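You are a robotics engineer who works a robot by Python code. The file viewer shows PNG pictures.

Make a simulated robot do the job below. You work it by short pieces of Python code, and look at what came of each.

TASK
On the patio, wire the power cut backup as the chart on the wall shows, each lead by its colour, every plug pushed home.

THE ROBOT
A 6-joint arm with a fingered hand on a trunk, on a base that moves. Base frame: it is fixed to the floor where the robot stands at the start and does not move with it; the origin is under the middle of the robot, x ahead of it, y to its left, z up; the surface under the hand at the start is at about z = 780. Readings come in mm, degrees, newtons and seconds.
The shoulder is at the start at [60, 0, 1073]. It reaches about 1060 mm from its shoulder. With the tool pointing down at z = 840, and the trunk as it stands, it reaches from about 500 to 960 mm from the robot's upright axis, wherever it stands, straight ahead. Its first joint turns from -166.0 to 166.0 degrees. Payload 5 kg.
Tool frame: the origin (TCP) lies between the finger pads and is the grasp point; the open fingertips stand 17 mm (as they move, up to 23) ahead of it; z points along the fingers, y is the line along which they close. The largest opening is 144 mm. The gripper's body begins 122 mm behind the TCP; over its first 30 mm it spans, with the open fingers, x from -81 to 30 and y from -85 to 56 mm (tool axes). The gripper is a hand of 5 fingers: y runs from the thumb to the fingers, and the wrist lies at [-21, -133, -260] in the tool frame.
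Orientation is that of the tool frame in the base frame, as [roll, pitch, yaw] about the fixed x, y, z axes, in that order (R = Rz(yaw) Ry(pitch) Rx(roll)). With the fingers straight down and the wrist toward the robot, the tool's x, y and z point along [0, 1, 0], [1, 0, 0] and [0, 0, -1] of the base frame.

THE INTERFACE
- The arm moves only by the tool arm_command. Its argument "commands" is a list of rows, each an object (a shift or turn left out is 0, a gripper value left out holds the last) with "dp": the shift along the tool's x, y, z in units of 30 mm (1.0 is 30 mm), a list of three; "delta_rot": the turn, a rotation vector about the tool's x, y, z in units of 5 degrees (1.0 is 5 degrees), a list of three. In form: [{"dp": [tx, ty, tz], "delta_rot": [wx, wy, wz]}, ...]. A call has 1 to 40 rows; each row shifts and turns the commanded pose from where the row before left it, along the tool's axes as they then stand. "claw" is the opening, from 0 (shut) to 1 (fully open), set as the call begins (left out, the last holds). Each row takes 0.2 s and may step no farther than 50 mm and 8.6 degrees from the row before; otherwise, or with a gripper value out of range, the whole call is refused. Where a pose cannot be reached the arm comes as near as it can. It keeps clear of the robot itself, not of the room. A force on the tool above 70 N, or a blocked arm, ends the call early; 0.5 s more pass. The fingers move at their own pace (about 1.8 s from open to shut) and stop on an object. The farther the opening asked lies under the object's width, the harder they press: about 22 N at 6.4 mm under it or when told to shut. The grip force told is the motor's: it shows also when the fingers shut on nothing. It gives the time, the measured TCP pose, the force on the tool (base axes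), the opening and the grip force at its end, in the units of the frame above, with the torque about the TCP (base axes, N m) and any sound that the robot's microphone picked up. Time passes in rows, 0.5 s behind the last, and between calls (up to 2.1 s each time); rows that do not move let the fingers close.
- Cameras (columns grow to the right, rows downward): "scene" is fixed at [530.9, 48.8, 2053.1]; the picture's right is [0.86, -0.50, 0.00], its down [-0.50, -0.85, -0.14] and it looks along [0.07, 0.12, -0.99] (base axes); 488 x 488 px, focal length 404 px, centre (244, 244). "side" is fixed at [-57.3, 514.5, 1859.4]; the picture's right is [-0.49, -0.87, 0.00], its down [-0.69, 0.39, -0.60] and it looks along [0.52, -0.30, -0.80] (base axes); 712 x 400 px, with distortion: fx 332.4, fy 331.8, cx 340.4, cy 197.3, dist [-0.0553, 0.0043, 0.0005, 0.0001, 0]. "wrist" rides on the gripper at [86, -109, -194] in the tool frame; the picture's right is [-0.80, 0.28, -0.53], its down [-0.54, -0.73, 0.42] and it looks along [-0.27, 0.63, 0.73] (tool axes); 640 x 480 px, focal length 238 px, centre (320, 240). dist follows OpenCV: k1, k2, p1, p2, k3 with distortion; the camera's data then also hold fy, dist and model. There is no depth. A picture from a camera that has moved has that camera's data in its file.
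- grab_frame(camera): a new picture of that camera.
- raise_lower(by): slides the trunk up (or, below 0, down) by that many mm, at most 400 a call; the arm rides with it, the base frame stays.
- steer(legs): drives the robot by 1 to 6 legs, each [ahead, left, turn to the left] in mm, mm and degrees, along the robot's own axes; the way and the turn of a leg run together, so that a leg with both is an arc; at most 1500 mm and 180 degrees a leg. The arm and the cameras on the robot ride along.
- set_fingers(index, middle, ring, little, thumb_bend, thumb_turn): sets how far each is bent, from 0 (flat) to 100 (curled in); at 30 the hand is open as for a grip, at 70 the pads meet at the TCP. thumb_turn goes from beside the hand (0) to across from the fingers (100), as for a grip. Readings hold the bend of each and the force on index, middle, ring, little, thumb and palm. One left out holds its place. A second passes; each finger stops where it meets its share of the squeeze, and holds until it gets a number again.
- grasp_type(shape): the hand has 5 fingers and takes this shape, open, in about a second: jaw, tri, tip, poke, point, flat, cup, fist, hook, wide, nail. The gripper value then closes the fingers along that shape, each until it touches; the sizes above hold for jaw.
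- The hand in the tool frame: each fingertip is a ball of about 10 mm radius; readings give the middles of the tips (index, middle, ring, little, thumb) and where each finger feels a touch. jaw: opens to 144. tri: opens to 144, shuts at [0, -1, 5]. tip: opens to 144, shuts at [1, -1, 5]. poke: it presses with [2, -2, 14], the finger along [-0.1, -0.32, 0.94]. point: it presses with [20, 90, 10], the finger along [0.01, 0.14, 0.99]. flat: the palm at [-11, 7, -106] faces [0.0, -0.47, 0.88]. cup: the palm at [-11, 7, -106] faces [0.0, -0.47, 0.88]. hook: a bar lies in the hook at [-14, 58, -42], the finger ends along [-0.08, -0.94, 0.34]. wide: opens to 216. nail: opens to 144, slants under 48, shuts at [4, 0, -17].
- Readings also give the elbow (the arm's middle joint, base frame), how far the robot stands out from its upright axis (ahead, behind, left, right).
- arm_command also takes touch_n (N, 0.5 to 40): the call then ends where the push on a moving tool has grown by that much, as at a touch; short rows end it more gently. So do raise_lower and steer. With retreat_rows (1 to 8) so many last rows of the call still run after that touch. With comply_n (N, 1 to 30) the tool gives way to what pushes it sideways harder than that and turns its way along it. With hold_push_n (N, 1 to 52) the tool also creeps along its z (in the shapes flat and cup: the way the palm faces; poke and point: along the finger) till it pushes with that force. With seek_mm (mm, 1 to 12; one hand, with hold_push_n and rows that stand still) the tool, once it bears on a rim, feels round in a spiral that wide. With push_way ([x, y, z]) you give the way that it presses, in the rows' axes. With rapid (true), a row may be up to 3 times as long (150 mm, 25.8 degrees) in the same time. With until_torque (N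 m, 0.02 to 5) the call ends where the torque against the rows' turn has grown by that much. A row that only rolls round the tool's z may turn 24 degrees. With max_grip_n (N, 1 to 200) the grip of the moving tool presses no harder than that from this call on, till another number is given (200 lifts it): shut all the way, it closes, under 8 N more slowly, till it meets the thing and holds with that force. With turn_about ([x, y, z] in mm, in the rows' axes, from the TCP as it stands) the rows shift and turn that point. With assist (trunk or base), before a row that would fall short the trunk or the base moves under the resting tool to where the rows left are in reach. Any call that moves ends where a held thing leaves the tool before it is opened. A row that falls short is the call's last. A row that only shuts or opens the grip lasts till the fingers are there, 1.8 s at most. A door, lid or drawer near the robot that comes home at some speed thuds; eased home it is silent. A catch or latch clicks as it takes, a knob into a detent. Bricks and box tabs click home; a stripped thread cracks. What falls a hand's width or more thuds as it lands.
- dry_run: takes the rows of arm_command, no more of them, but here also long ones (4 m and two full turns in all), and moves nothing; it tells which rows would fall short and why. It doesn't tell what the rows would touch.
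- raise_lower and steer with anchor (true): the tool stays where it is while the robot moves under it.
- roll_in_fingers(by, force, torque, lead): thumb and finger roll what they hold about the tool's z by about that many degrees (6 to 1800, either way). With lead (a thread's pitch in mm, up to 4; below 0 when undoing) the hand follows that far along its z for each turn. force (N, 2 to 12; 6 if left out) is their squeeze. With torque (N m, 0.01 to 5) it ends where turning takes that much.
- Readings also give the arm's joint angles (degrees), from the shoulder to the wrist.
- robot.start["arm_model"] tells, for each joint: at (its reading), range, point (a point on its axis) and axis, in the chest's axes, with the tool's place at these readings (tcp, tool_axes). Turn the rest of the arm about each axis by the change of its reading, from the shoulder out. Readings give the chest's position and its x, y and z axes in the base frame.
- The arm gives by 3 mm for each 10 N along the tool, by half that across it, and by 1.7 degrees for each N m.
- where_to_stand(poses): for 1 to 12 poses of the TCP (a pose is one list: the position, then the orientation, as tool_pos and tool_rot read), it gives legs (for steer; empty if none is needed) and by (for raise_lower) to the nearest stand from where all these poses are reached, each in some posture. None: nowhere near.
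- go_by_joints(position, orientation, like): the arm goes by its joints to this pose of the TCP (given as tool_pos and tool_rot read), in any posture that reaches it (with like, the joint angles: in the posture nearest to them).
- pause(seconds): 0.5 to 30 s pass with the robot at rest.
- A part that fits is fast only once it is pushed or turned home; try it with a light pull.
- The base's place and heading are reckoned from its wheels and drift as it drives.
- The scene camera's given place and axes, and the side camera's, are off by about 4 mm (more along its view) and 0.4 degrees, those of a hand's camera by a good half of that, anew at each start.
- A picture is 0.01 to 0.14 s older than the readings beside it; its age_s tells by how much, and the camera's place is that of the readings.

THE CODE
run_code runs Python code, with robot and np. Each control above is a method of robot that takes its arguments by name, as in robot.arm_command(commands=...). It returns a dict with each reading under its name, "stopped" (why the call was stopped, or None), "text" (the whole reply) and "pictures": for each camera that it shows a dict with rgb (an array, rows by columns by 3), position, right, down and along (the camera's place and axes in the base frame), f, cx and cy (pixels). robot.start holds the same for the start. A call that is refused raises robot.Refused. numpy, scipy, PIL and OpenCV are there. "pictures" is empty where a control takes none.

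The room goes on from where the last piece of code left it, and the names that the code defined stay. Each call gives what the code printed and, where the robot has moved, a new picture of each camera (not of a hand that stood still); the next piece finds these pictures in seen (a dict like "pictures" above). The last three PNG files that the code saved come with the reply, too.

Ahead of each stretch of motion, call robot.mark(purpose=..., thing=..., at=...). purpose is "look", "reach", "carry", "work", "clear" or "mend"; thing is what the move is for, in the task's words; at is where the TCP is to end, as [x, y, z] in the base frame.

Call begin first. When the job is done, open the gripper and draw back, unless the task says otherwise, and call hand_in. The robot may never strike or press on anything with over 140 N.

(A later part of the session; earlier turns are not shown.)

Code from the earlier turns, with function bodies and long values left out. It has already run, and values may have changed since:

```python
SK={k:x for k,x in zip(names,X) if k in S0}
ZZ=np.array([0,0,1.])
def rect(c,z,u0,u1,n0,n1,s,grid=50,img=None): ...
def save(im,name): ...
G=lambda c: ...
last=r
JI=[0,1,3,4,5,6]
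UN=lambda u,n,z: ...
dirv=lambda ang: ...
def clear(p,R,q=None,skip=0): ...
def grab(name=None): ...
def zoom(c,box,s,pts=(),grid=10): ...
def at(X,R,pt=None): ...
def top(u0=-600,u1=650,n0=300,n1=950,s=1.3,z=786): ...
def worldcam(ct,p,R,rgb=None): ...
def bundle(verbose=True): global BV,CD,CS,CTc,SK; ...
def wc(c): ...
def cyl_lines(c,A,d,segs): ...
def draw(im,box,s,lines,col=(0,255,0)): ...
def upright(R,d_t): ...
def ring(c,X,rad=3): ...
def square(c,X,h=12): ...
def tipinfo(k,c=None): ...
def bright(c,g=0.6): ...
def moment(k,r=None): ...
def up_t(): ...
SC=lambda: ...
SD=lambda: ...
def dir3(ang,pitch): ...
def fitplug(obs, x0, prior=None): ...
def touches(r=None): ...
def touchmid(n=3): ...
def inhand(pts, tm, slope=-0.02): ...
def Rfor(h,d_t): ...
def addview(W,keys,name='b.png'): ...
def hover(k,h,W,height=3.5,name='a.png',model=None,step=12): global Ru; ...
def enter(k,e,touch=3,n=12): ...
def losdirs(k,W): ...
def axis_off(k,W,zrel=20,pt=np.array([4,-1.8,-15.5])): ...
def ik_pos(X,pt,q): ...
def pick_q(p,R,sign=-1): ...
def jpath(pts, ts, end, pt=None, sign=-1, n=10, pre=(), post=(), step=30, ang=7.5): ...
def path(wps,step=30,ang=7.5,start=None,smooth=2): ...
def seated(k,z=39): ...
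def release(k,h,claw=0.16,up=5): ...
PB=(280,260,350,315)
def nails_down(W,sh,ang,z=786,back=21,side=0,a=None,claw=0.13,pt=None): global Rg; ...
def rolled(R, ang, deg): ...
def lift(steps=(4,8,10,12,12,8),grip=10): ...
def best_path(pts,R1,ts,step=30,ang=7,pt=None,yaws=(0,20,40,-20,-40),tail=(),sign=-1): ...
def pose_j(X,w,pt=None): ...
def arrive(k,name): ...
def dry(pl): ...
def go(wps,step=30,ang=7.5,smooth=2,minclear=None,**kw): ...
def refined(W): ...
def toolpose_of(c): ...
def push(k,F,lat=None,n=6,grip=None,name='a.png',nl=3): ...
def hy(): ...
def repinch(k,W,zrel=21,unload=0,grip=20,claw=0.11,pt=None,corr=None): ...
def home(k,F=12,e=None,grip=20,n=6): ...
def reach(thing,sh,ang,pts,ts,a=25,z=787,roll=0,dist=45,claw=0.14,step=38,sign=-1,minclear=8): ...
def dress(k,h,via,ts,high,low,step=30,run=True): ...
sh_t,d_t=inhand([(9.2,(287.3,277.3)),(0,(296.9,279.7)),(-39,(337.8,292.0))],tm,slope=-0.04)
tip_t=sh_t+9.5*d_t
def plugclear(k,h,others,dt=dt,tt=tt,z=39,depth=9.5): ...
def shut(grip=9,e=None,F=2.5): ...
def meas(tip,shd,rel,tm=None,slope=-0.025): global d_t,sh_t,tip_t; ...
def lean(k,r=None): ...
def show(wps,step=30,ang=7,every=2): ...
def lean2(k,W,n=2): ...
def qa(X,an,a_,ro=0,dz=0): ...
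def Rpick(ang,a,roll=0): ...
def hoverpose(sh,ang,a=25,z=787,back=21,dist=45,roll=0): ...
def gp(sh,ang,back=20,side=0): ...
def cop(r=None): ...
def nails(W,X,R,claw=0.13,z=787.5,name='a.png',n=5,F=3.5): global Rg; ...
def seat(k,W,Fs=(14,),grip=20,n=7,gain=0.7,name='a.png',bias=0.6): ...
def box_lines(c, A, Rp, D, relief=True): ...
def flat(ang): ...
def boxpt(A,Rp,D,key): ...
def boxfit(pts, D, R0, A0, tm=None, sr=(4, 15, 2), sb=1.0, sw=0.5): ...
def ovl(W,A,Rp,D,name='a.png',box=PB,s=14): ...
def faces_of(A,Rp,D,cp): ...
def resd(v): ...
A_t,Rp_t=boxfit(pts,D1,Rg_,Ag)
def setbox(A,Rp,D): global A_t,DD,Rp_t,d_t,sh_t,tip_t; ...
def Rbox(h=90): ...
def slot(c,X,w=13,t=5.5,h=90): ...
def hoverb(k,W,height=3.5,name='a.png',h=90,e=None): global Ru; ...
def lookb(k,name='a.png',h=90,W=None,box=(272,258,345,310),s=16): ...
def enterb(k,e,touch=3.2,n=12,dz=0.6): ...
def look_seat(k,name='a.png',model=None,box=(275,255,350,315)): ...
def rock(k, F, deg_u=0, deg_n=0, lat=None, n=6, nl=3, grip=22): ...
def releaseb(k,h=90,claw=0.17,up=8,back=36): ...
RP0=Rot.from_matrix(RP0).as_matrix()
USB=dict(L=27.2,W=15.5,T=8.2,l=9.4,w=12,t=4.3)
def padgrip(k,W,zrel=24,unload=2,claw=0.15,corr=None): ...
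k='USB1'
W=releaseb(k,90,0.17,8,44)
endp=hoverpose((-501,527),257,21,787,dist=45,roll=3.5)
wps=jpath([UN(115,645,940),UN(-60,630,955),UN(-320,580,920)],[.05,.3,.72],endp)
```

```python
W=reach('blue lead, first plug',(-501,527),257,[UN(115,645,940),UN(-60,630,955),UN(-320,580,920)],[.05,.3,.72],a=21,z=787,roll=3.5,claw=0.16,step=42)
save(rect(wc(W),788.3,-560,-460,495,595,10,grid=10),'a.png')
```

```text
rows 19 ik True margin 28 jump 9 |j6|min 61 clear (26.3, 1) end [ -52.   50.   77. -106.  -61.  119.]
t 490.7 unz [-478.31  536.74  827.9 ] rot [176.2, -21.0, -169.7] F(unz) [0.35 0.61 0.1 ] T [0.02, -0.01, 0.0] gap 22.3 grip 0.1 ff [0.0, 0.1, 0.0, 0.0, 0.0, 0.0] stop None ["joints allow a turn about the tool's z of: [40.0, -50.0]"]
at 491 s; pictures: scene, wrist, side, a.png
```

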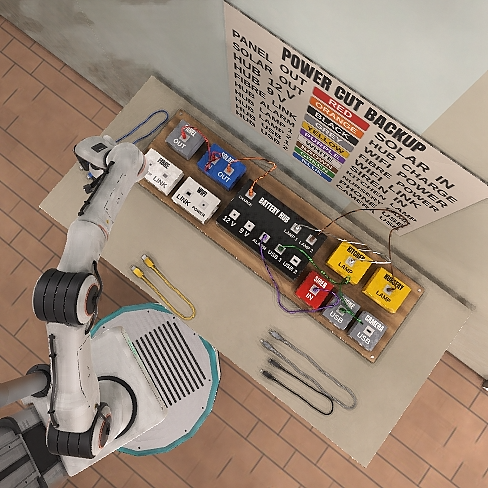

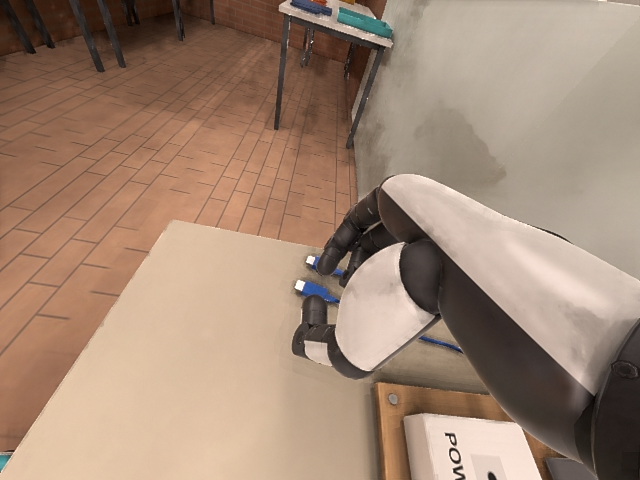

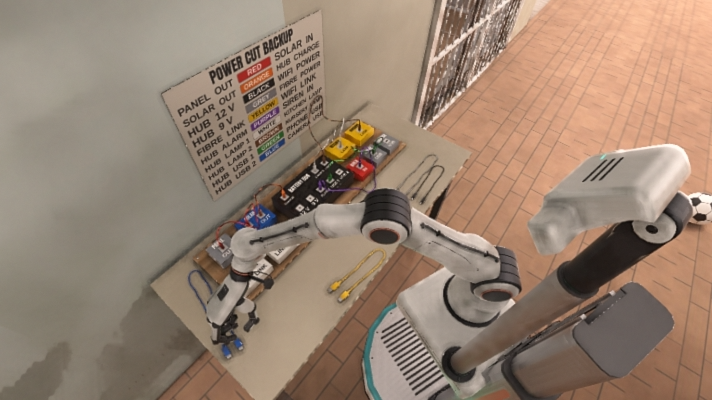

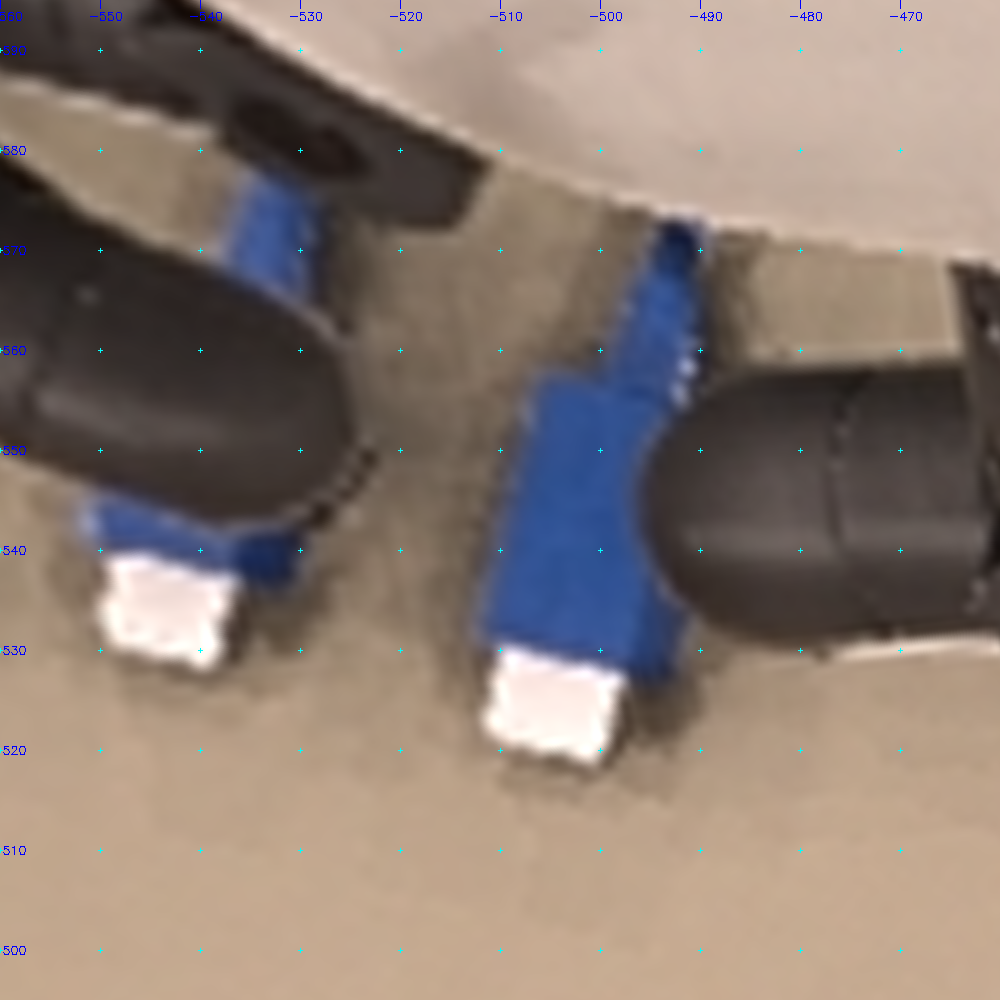

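```python
W=nails(W,gp((-504.7,529.4),258,19.5,-1.5),Rpick(258,21,3.5),claw=0.16)
```

```text
rows 7 ik True margin 53 jump 2 |j6|min 60 clear (5.2, 1) end [ -54.   58.   69. -106.  -60.  119.]
t 492.5 unz [-499.58  547.13  779.  ] rot [176.3, -21.1, -169.1] F(unz) [ 0.06 -0.13  1.1 ] T [0.02, 0.0, 0.02] gap 22.8 grip 0.1 ff [1.7, 0.0, 0.1, 0.0, 0.1, 0.0] stop None ['touch: [[-0.1, 32.1, -9.2], -, -, -, -]', "joints allow a turn about the tool's z of: [40.0, -40.0]"]
t 493.8 unz [-501.16  548.3   778.5 ] rot [175.9, -20.9, -168.9] F(unz) [ 1.3  -1.59  2.8 ] T [0.09, 0.02, 0.01] gap 23.2 grip 0.1 ff [2.7, 0.1, 0.0, 0.1, 0.0, 0.0] stop None ['mean force: [-0.27, -0.43, 2.98]', 'touch: [[0.1, 32.3, -9.6], -, -, -, -]', "joints allow a turn about the tool's z of: [40.0, -40.0]"]
pin [-498.36  549.08  786.22] cop (array([ 1., 33.,  3.]), array([-534.,  554.,  778.]))
at 494 s; pictures: scene, wrist, side, a.png
```

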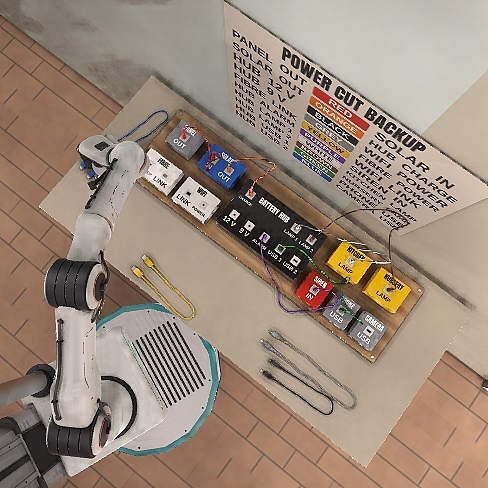

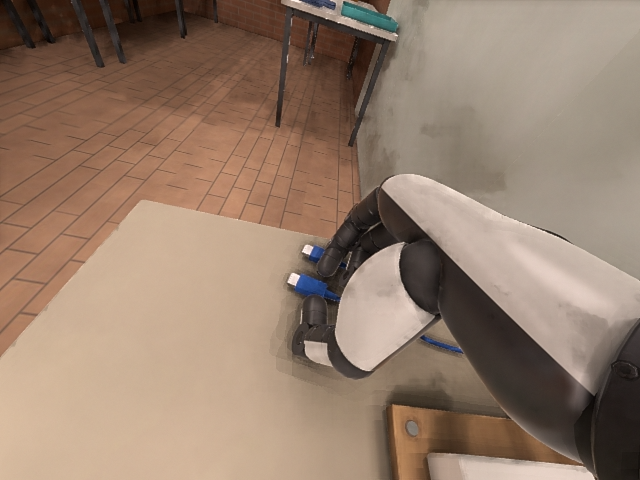

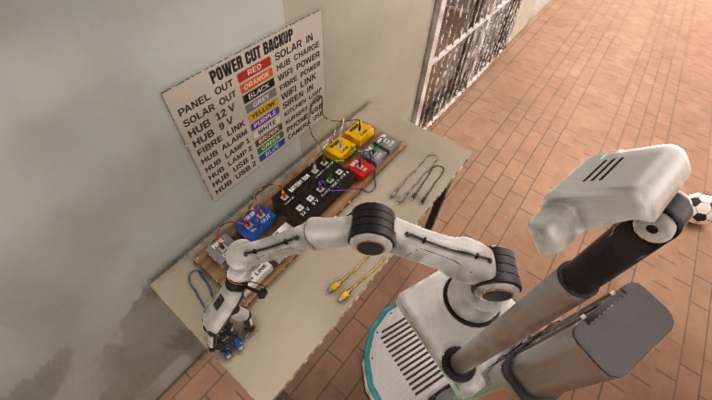

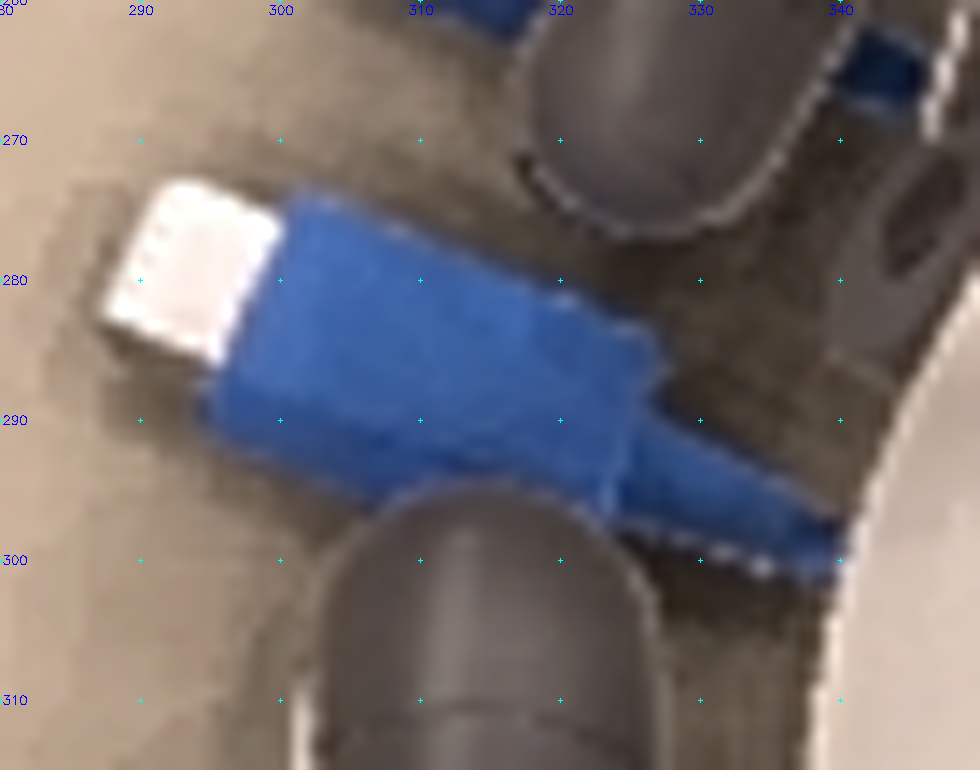

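```python
Wg=shut(10,e=1.5*dirv(258),F=3)
if min(last['finger forces'][0],last['finger forces'][4])>2 and last['finger_gap']>7:
    k='CAMERA'; robot.mark(purpose='carry',thing='blue plug to CAMERA USB',at=(SK[k]+25*ZZ).round().tolist())
    W=lift(grip=14)
```

```text
t 496.3 unz [-500.73  547.48  777.7 ] rot [176.2, -21.0, -169.1] F(unz) [0.63 0.5  2.1 ] T [-0.06, -0.04, 0.03] gap 8.7 grip 10.3 ff [8.7, 0.0, 0.0, 0.0, 8.6, 0.1] stop None ['mean force: [0.44, -0.73, 3.61]', 'touch: [[1.3, 6.1, -9.9], -, -, -, [-2.1, -8.8, -7.8]]', "joints allow a turn about the tool's z of: [40.0, -40.0]"]
pin [-498.21  549.66  785.89]
t 497.9 unz [-500.82  546.44  830.  ] rot [176.2, -21.0, -169.1] F(unz) [-0.17 -0.15 -0.1 ] T [-0.03, -0.04, 0.0] gap 8.7 grip 6.5 ff [5.7, 0.1, 0.0, 0.0, 6.0, 0.1] stop None ['touch: [[-0.2, 6.2, -9.0], -, -, -, [-1.2, -9.8, -8.2]]', "joints allow a turn about the tool's z of: [40.0, -40.0]"]
at 498 s; pictures: scene, wrist, side, b.png, a.png
```

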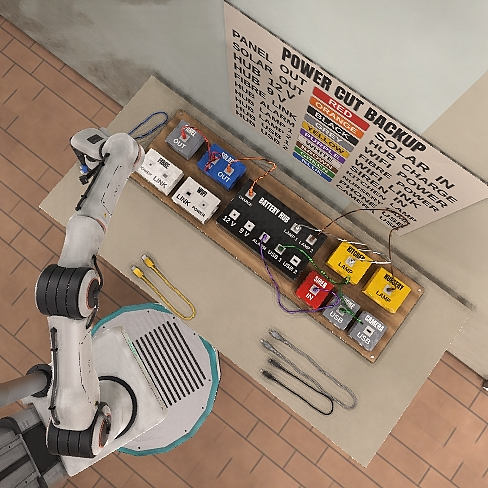

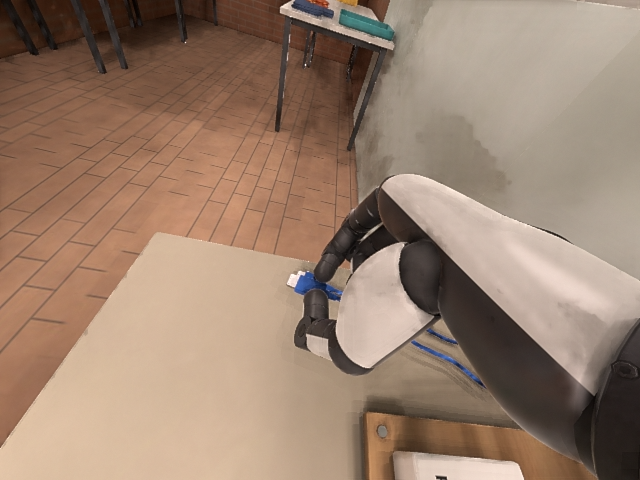

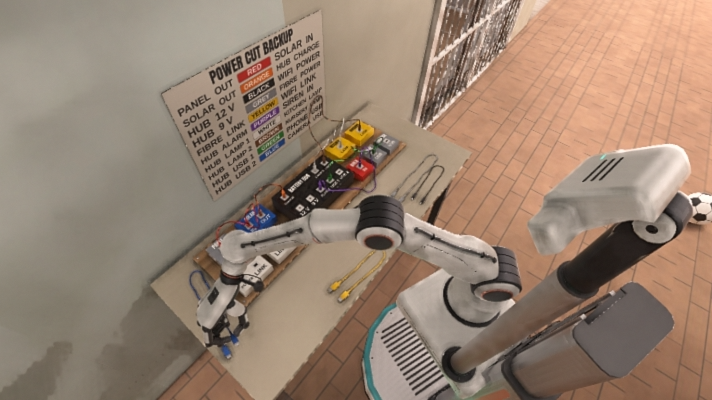

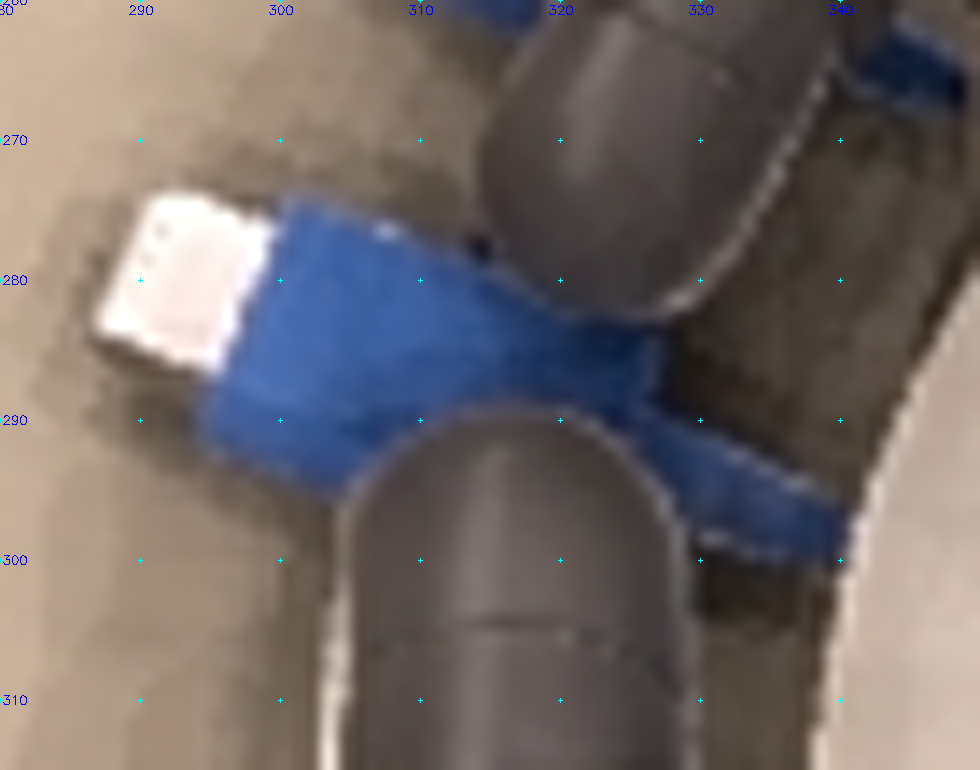

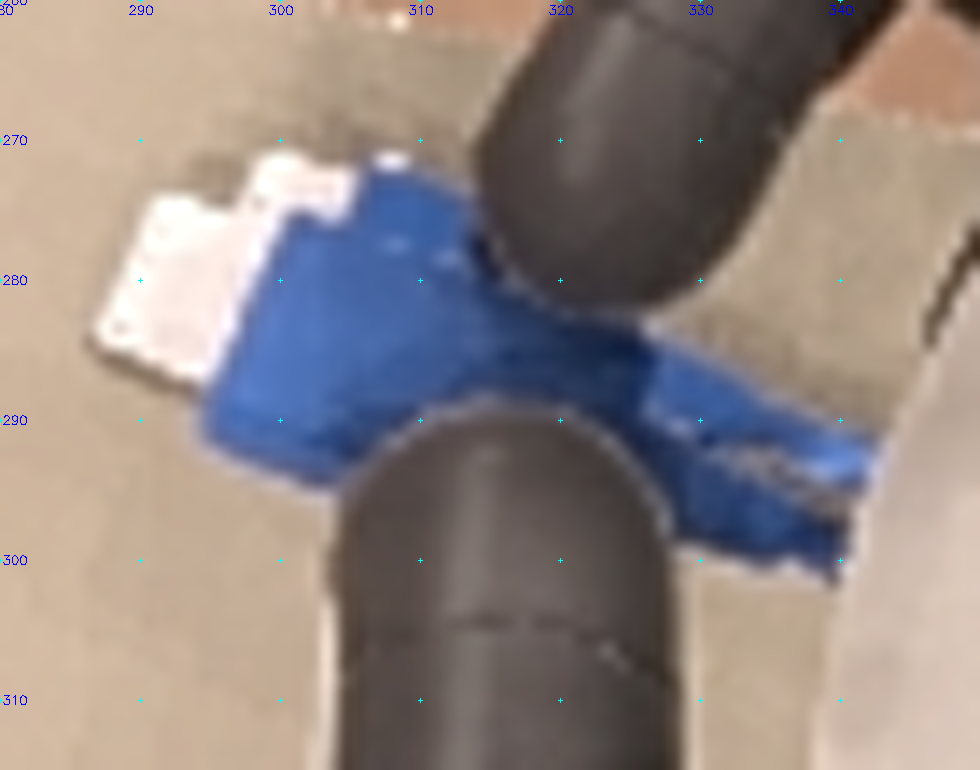

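```python
pts=[(('tip',-1,1),(291.2,273.4)),(('tip',1,1),(286.3,283.7)),(('front',-1,1),(300.7,274.4)),(('front',1,1),(295,287.7)),(('front',1,-1),(294,291.6)),(('rel',0,0),(336.3,297.3))]
setbox(*boxfit(pts,USB,RP0,A_t,sr=(3,6,3)),USB); ovl(W,A_t,Rp_t,USB)
Ri=Rbox(90); end=at(SK[k]+42*ZZ,Ri,tip_t); print(pick_q(*end), plugclear(k,90,['PHONE'],d_t,tip_t))
wps=jpath([UN(-440,490,885),UN(-250,505,915),UN(0,530,930),UN(280,520,945),UN(520,510,965),UN(555,600,985)],[.06,.22,.45,.68,.86,.94],at(UN(495,665,965),Ri),post=[end]); show(wps,42,7)
```

```text
A [19.6  -1.31  0.47] d [0.91 0.02 0.41] pitch 23.9 w [ 0.03 -1.   -0.03] drot [-0.66  0.91 -0.98] sig [0.4  0.54 0.96 2.03 2.11 1.18] grip in plug [-22.24   0.14   0.06] 
res [-0.78  0.02 -0.5  -0.31  0.4  -0.3   0.12 -0.15  0.46  0.56  0.23  0.32  0.29  0.06 -0.22  0.15 -0.33]
[  35.     68.17    0.     47.89  -76.68 -107.51   21.31] ([('PHONE', 34, 9)], ([35.0, 71.0, 50.0, -78.0, -102.0, 15.0], 47), (9.9, 0))
[-498.  549.  838.] plug [-0.23 -0.97 -0.05] fingers -111 -69 [ -54.   53.   70. -107.  -63.  124.] (55.9, 1)
[-471.  521.  860.] plug [-0.2  -0.98 -0.04] fingers -109 -68 [ -53.   47.   79. -106.  -64.  121.] (77.8, 1)
[-412.  493.  889.] plug [-0.17 -0.98 -0.03] fingers -109 -68 [ -49.   37.   91. -105.  -67.  115.] (88.4, 13)
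[-330.  499.  902.] plug [-0.21 -0.98 -0.04] fingers -116 -68 [ -40.   31.  100. -102.  -70.  109.] (97.8, 13)
[-252.  505.  914.] plug [-0.27 -0.96 -0.06] fingers -127 -68 [ -31.   26.  107. -100.  -73.  102.] (107.9, 13)
[-168.  513.  920.] plug [-0.34 -0.93 -0.1 ] fingers -142 -69 [-20.  23. 112. -98. -77.  95.] (114.6, 10)
[-85. 522. 925.] plug [-0.43 -0.89 -0.16] fingers -160 -69 [ -9.  22. 115. -95. -80.  87.] (108.1, 13)
[ -7. 528. 930.] plug [-0.51 -0.83 -0.23] fingers -180 -68 [  1.  21. 115. -93. -84.  81.] (115.7, 11)
[ 77. 527. 934.] plug [-0.59 -0.75 -0.32] fingers 160 -67 [ 12.  22. 115. -91. -87.  74.] (126.4, 10)
[155. 524. 938.] plug [-0.64 -0.65 -0.41] fingers 141 -65 [ 21.  23. 113. -89. -90.  68.] (137.8, 10)
[238. 521. 943.] plug [-0.65 -0.55 -0.52] fingers 123 -61 [ 29.  26. 109. -87. -94.  61.] (144.5, 5)
[321. 518. 948.] plug [-0.62 -0.45 -0.64] fingers 108 -57 [ 36.  30. 102. -85. -97.  55.] (149.9, 5)
[398. 515. 955.] plug [-0.56 -0.35 -0.75] fingers 96 -51 [ 41.  35.  94. -83. -99.  49.] (157.2, 5)
[481. 512. 962.] plug [-0.44 -0.25 -0.86] fingers 87 -45 [  46.   41.   83.  -81. -102.   43.] (166.4, 5)
[531. 538. 971.] plug [-0.29 -0.18 -0.94] fingers 83 -37 [  46.   48.   71.  -79. -105.   38.] (162.9, 1)
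[547. 595. 981.] plug [-0.11 -0.09 -0.99] fingers 84 -30 [  42.   56.   57.  -77. -108.   33.] (149.1, 0)
[508. 652. 965.] plug [-0.02 -0.02 -1.  ] fingers 90 -25 [  37.   61.   51.  -76. -110.   28.] (119.7, 2)
[492. 672. 911.] plug [ 0. -0. -1.] fingers 92 -24 [  35.   67.   48.  -77. -108.   22.] (64.9, 2)
rows 35 ik True margin 32 jump 7 |j6|min 63 clear (55.9, 1) end [  35.   68.   48.  -77. -108.   21.]
at 498 s; pictures: a.png
```

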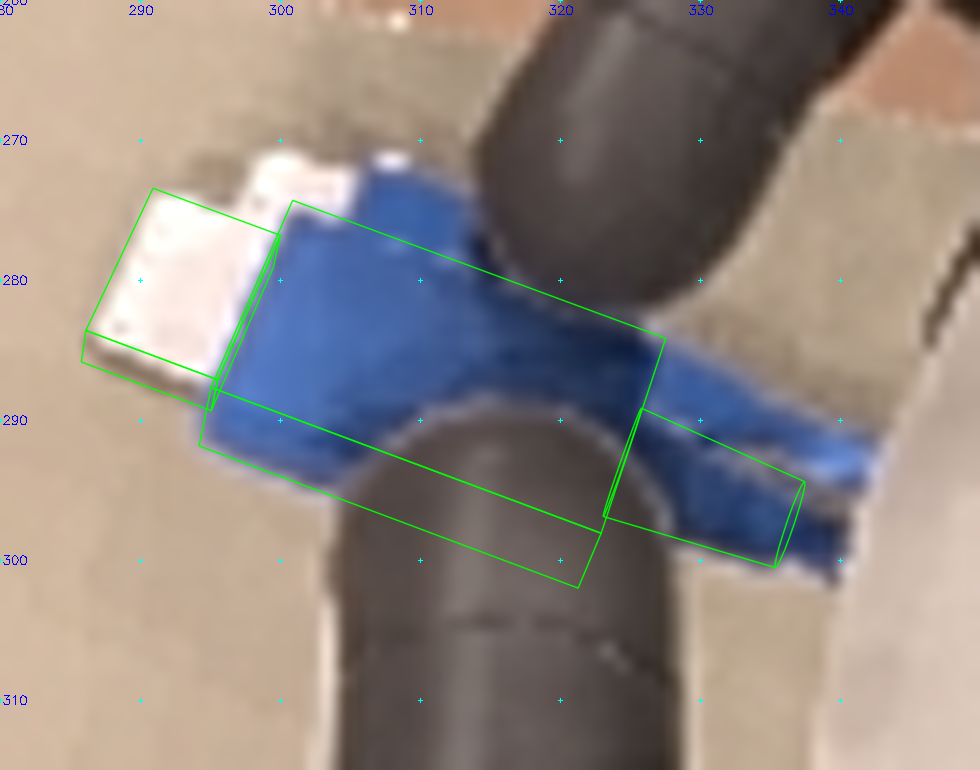

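```python
def arriveb(k):
    W=grab(k); c=wc(W); save(zoom(bright(W,.85),PB,14),'a.png'); save(top(),'c.png')
    box=(225,235,350,320); im=zoom(bright(W,.9),box,10); draw(im,box,10,[slot(c,SK[k],DD['w']+1,DD['t']+1),square(c,SK[k])],(255,0,255)); save(im,'b.png'); return W
r=go(wps,step=42,ang=7,minclear=8); W=arriveb(k)
```

```text
rows 35 ik True margin 32 jump 7 |j6|min 63 clear (55.9, 1) end [  35.   68.   48.  -77. -108.   21.]
t 502.3 unz [175.09 525.16 936.6 ] rot [153.9, 5.1, 167.9] F(unz) [-0.58 -0.09 -0.1 ] T [0.02, -0.02, -0.02] gap 0.0 grip 9.1 ff [0.0, 0.0, 0.0, 0.1, 0.0, 0.0] stop stopped in row 20: the held thing left the tool; the commanded pose is now the measured one ["joints allow a turn about the tool's z of: [100.0, -160.0]", 'heard: thud', 'stopped in row 20: the held thing left the tool; the commanded pose is now the measured one']
at 502 s; pictures: scene, wrist, side, a.png, c.png, b.png
```

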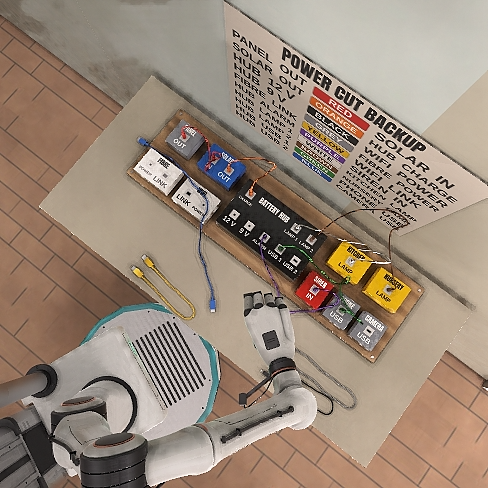

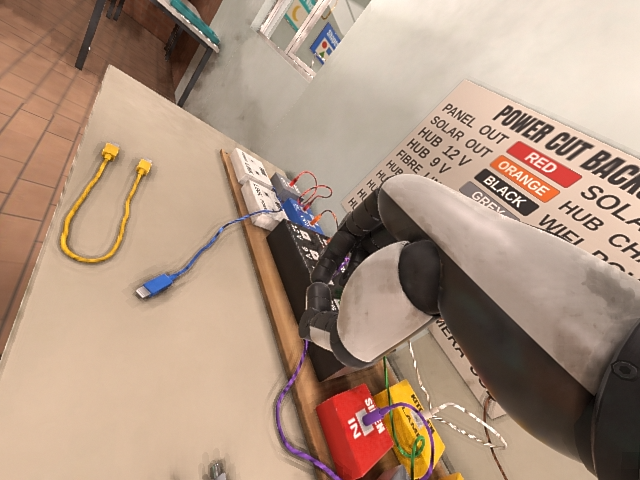

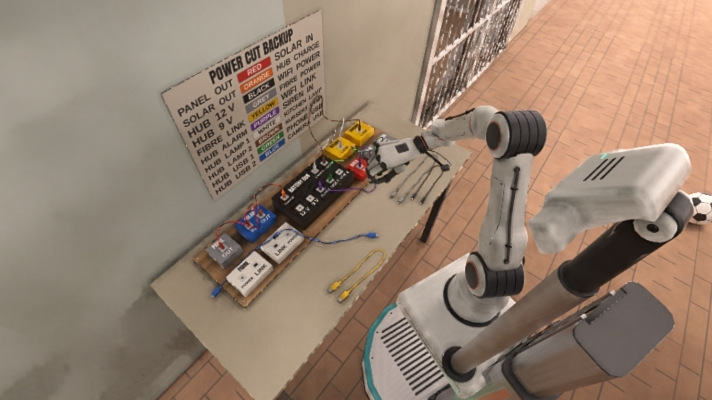

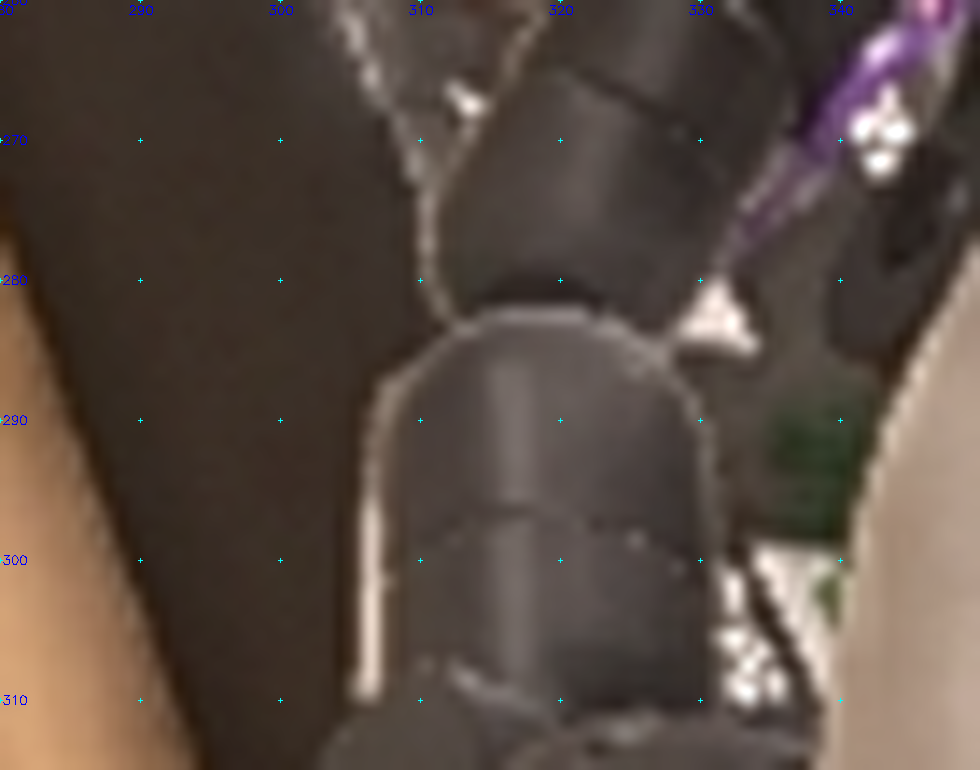

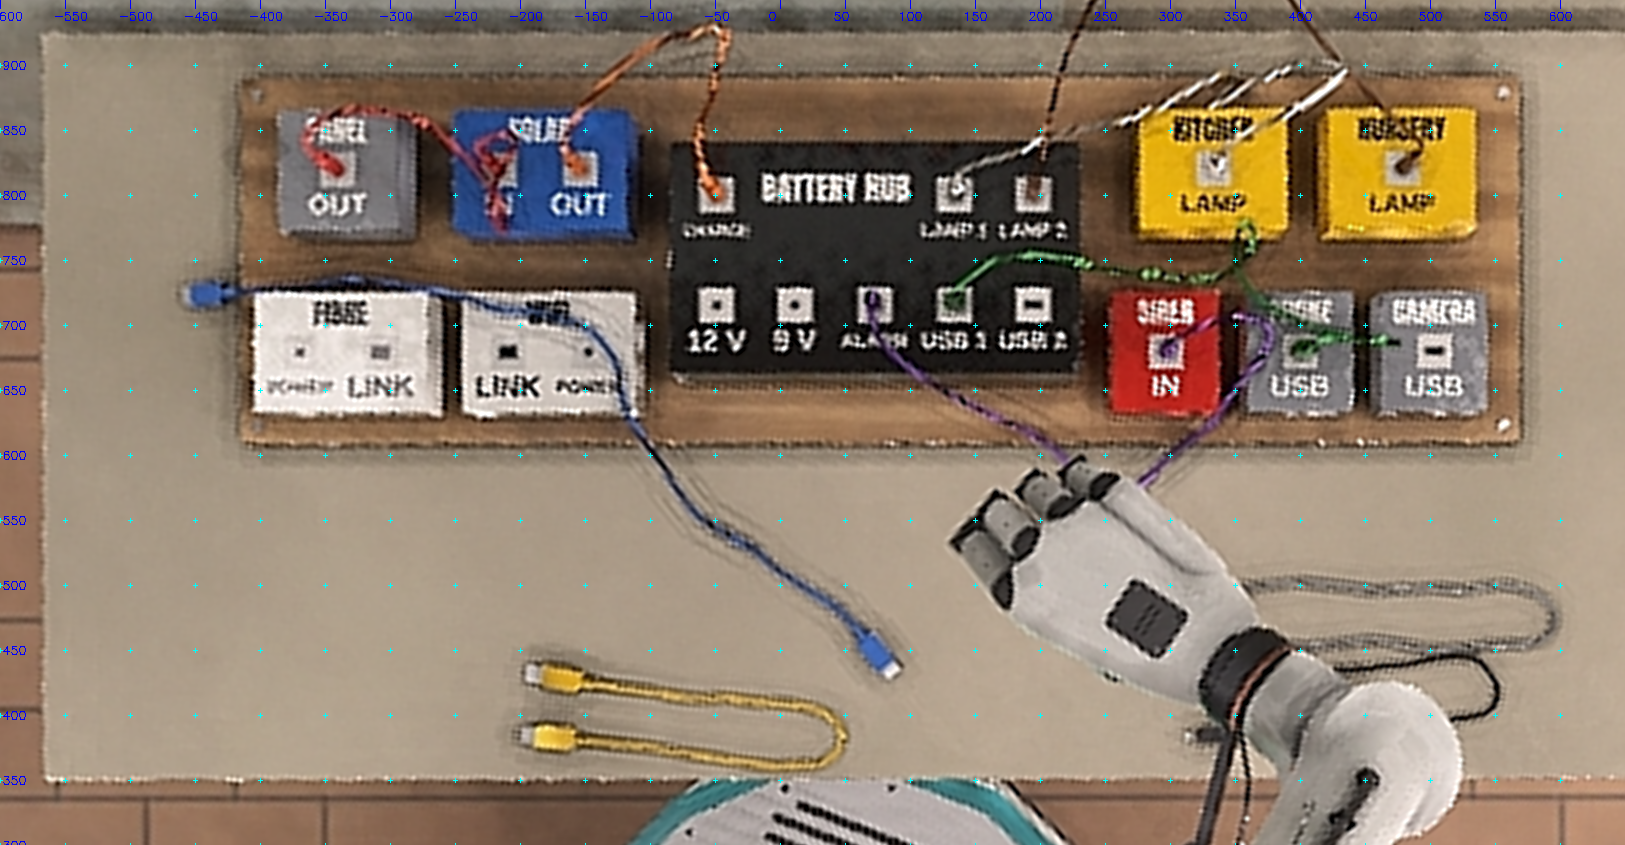

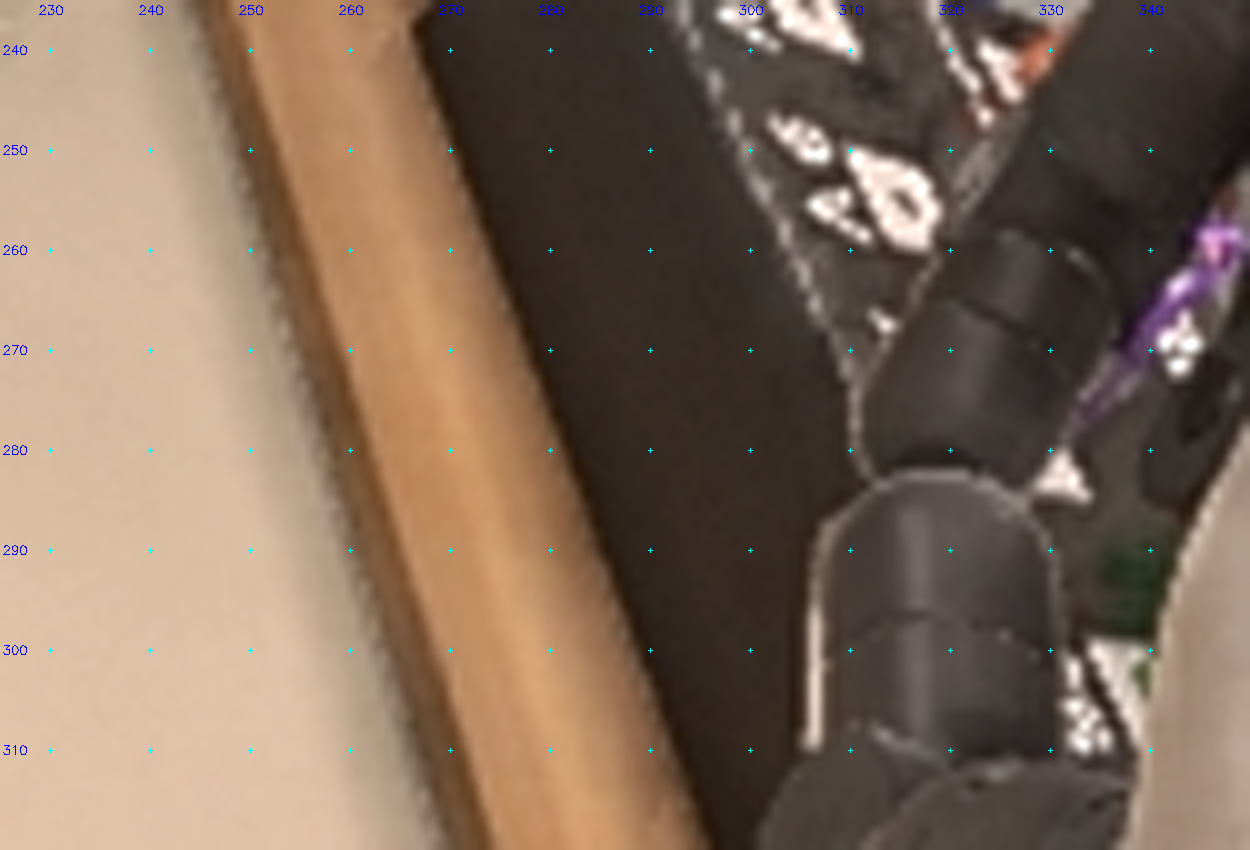

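```python
save(top(-520,-340,660,800,6),'a.png')
sd=G('side'); save(zoom(sd,(185,255,275,320),12),'b.png')
W=grab(); save(rect(wc(W),788.3,30,130,400,500,9,grid=10),'c.png')
for an in (290,300,308):
    for a_ in (15,22): print(an,a_,qa(UN(72,455,785),an,a_,0))
for an in (175,185,195):
    for a_ in (-15,-8,0,22):
        R=Rpick(an,a_,0); p,R=at(UN(-442,722,785.5),R); q=pick_q(p,R); print(an,a_,None if q is None else q[JI].round(),clear(p,R,q,2))
```

```text
290 15 [-6.0, 40.0, 101.0, -132.0, -88.0, 72.0]
290 22 [-8.0, 44.0, 96.0, -132.0, -94.0, 81.0]
300 15 [-9.0, 41.0, 99.0, -135.0, -91.0, 69.0]
300 22 [-11.0, 45.0, 94.0, -135.0, -97.0, 78.0]
308 15 [-11.0, 42.0, 98.0, -138.0, -93.0, 66.0]
308 22 [-13.0, 45.0, 94.0, -138.0, -98.0, 75.0]
175 -15 [-66.  73.  37. 157. -71. -98.] (6.7, 12)
175 -8 [-64.  66.  50. 153. -59. -96.] (-2.3, 12)
175 0 [-62.  61.  60. 150. -46. -94.] (-7.9, 12)
175 22 [-56.  53.  79. 130. -13. -80.] (-11.0, 11)
185 -15 [ -65.   67.   49.  151.  -58. -106.] (9.9, 8)
185 -8 [ -63.   62.   57.  150.  -48. -106.] (3.0, 12)
185 0 [ -60.   59.   64.  150.  -37. -107.] (-6.2, 12)
185 22 [ -54.   54.   78.  179.   -7. -141.] (-11.1, 14)
195 -15 [ -64.   63.   57.  147.  -47. -116.] (4.6, 5)
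195 -8 [ -61.   60.   62.  149.  -38. -119.] (3.0, 5)
195 0 [ -59.   57.   67.  155.  -29. -125.] (1.1, 5)
195 22 [ -51.   55.   75. -133.  -13.  165.] (-11.9, 14)
at 502 s; pictures: a.png, b.png, c.png
```

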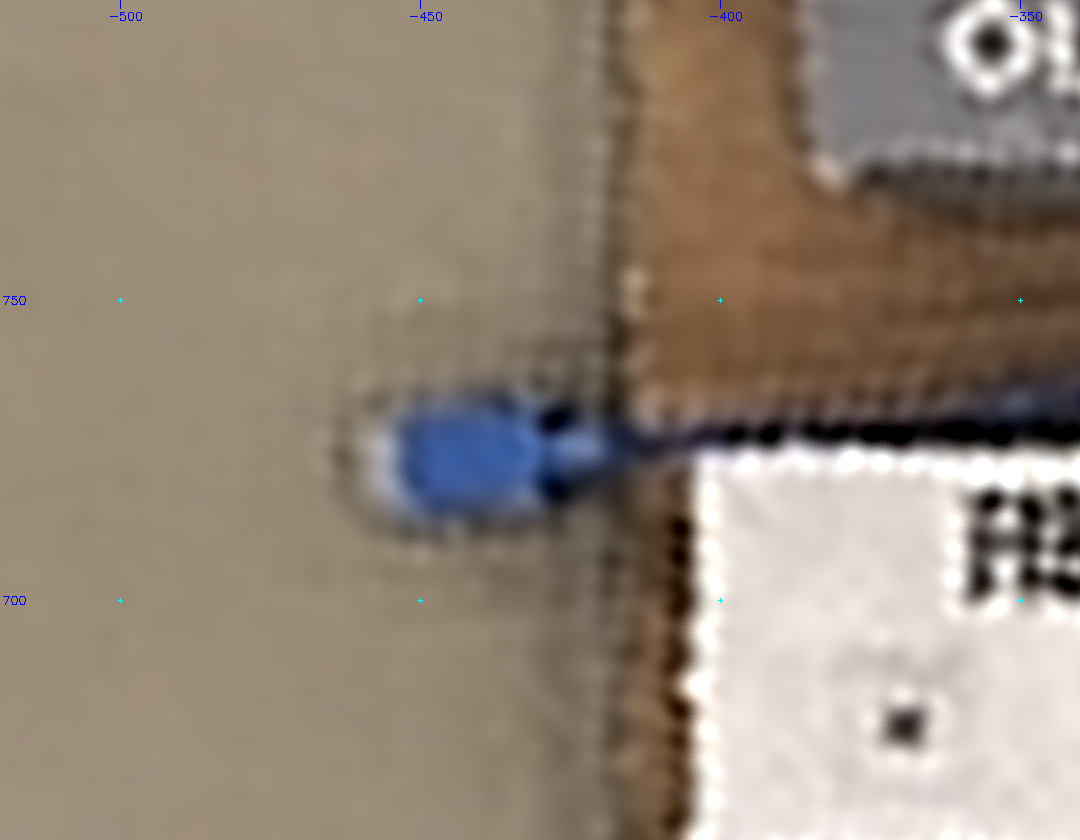

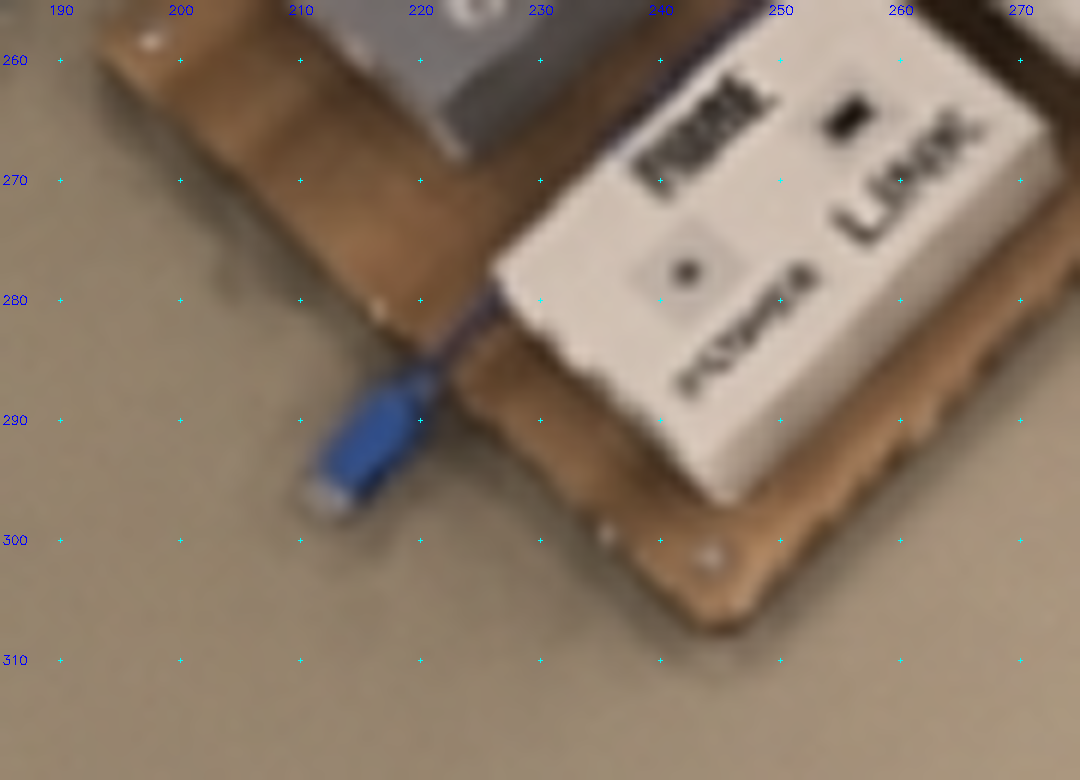

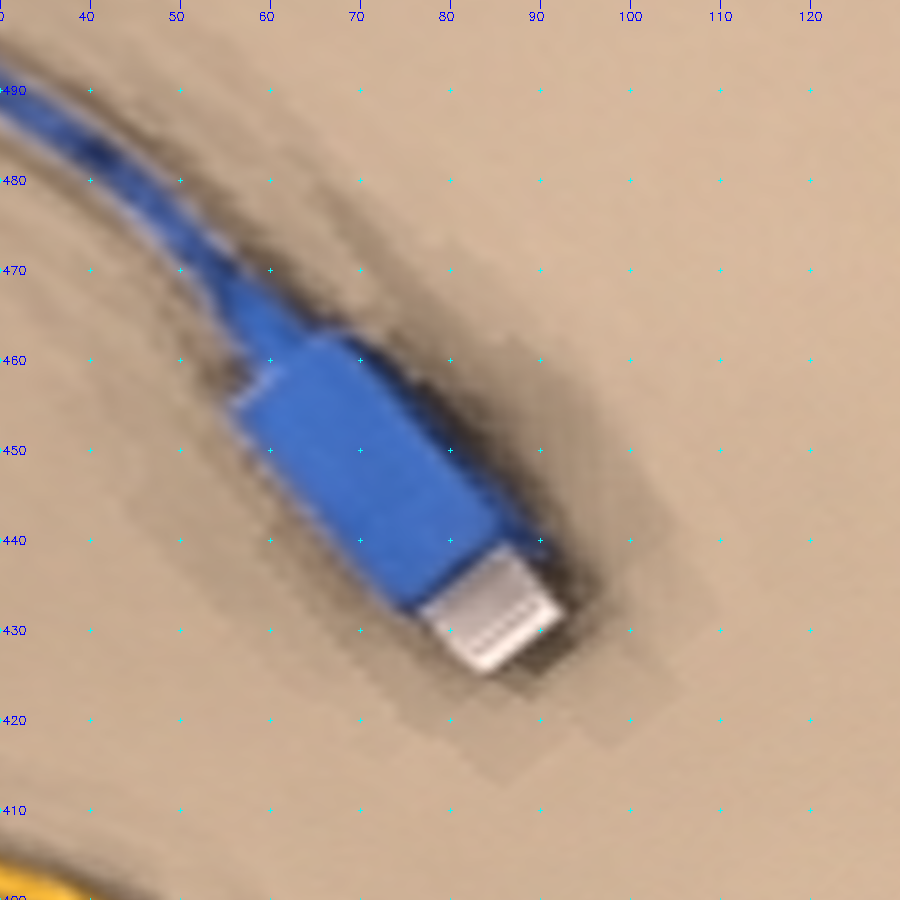

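```python
endp=hoverpose((80,437.7),311,20,787,dist=40,roll=1.5)
robot.mark(purpose='mend',thing='blue lead: pick up the fallen plug',at=UN(67,452,780).round().tolist())
wps=jpath([UN(125,495,900)],[.55],endp); show(wps,38,8)
r=go(wps,step=38,ang=8,claw=0.17,minclear=8)
W=grab('blue1'); save(rect(wc(W),788.3,20,120,400,500,10,grid=10),'a.png')
```

```text
[179. 521. 944.] plug [-0.65 -0.62 -0.44] fingers 136 -63 [ 24.  24. 112. -88. -92.  66.] (145.8, 5)
[169. 516. 936.] plug [-0.55 -0.71 -0.45] fingers 142 -67 [ 21.  25. 110. -93. -93.  67.] (140.7, 5)
[149. 507. 919.] plug [-0.31 -0.84 -0.44] fingers 156 -74 [  16.   27.  105. -103.  -96.   69.] (130.5, 5)
[131. 498. 905.] plug [-0.06 -0.91 -0.4 ] fingers -179 -80 [   9.   29.  101. -111.  -99.   71.] (120.4, 1)
[113. 486. 880.] plug [ 0.2  -0.93 -0.31] fingers -118 -82 [   2.   33.   97. -120. -101.   72.] (97.2, 1)
[ 98. 475. 854.] plug [ 0.43 -0.88 -0.2 ] fingers -74 -77 [  -5.   37.   94. -128. -104.   74.] (71.7, 1)
[ 85. 466. 832.] plug [ 0.61 -0.78 -0.09] fingers -56 -71 [ -11.   41.   93. -135. -106.   75.] (49.8, 1)
rows 13 ik True margin 28 jump 5 |j6|min 92 clear (46.2, 1) end [ -12.   42.   92. -136. -106.   75.]
rows 13 ik True margin 28 jump 5 |j6|min 92 clear (46.2, 1) end [ -12.   42.   92. -136. -106.   75.]
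t 506.1 unz [ 82.72 461.14 818.1 ] rot [178.2, -20.1, -116.7] F(unz) [-0.24  0.74  0.2 ] T [0.01, -0.03, 0.01] gap 23.5 grip 0.1 ff [0.1, 0.0, 0.1, 0.0, 0.0, 0.0] stop None ["joints allow a turn about the tool's z of: [110.0, -80.0]"]
at 506 s; pictures: scene, wrist, side, a.png
```

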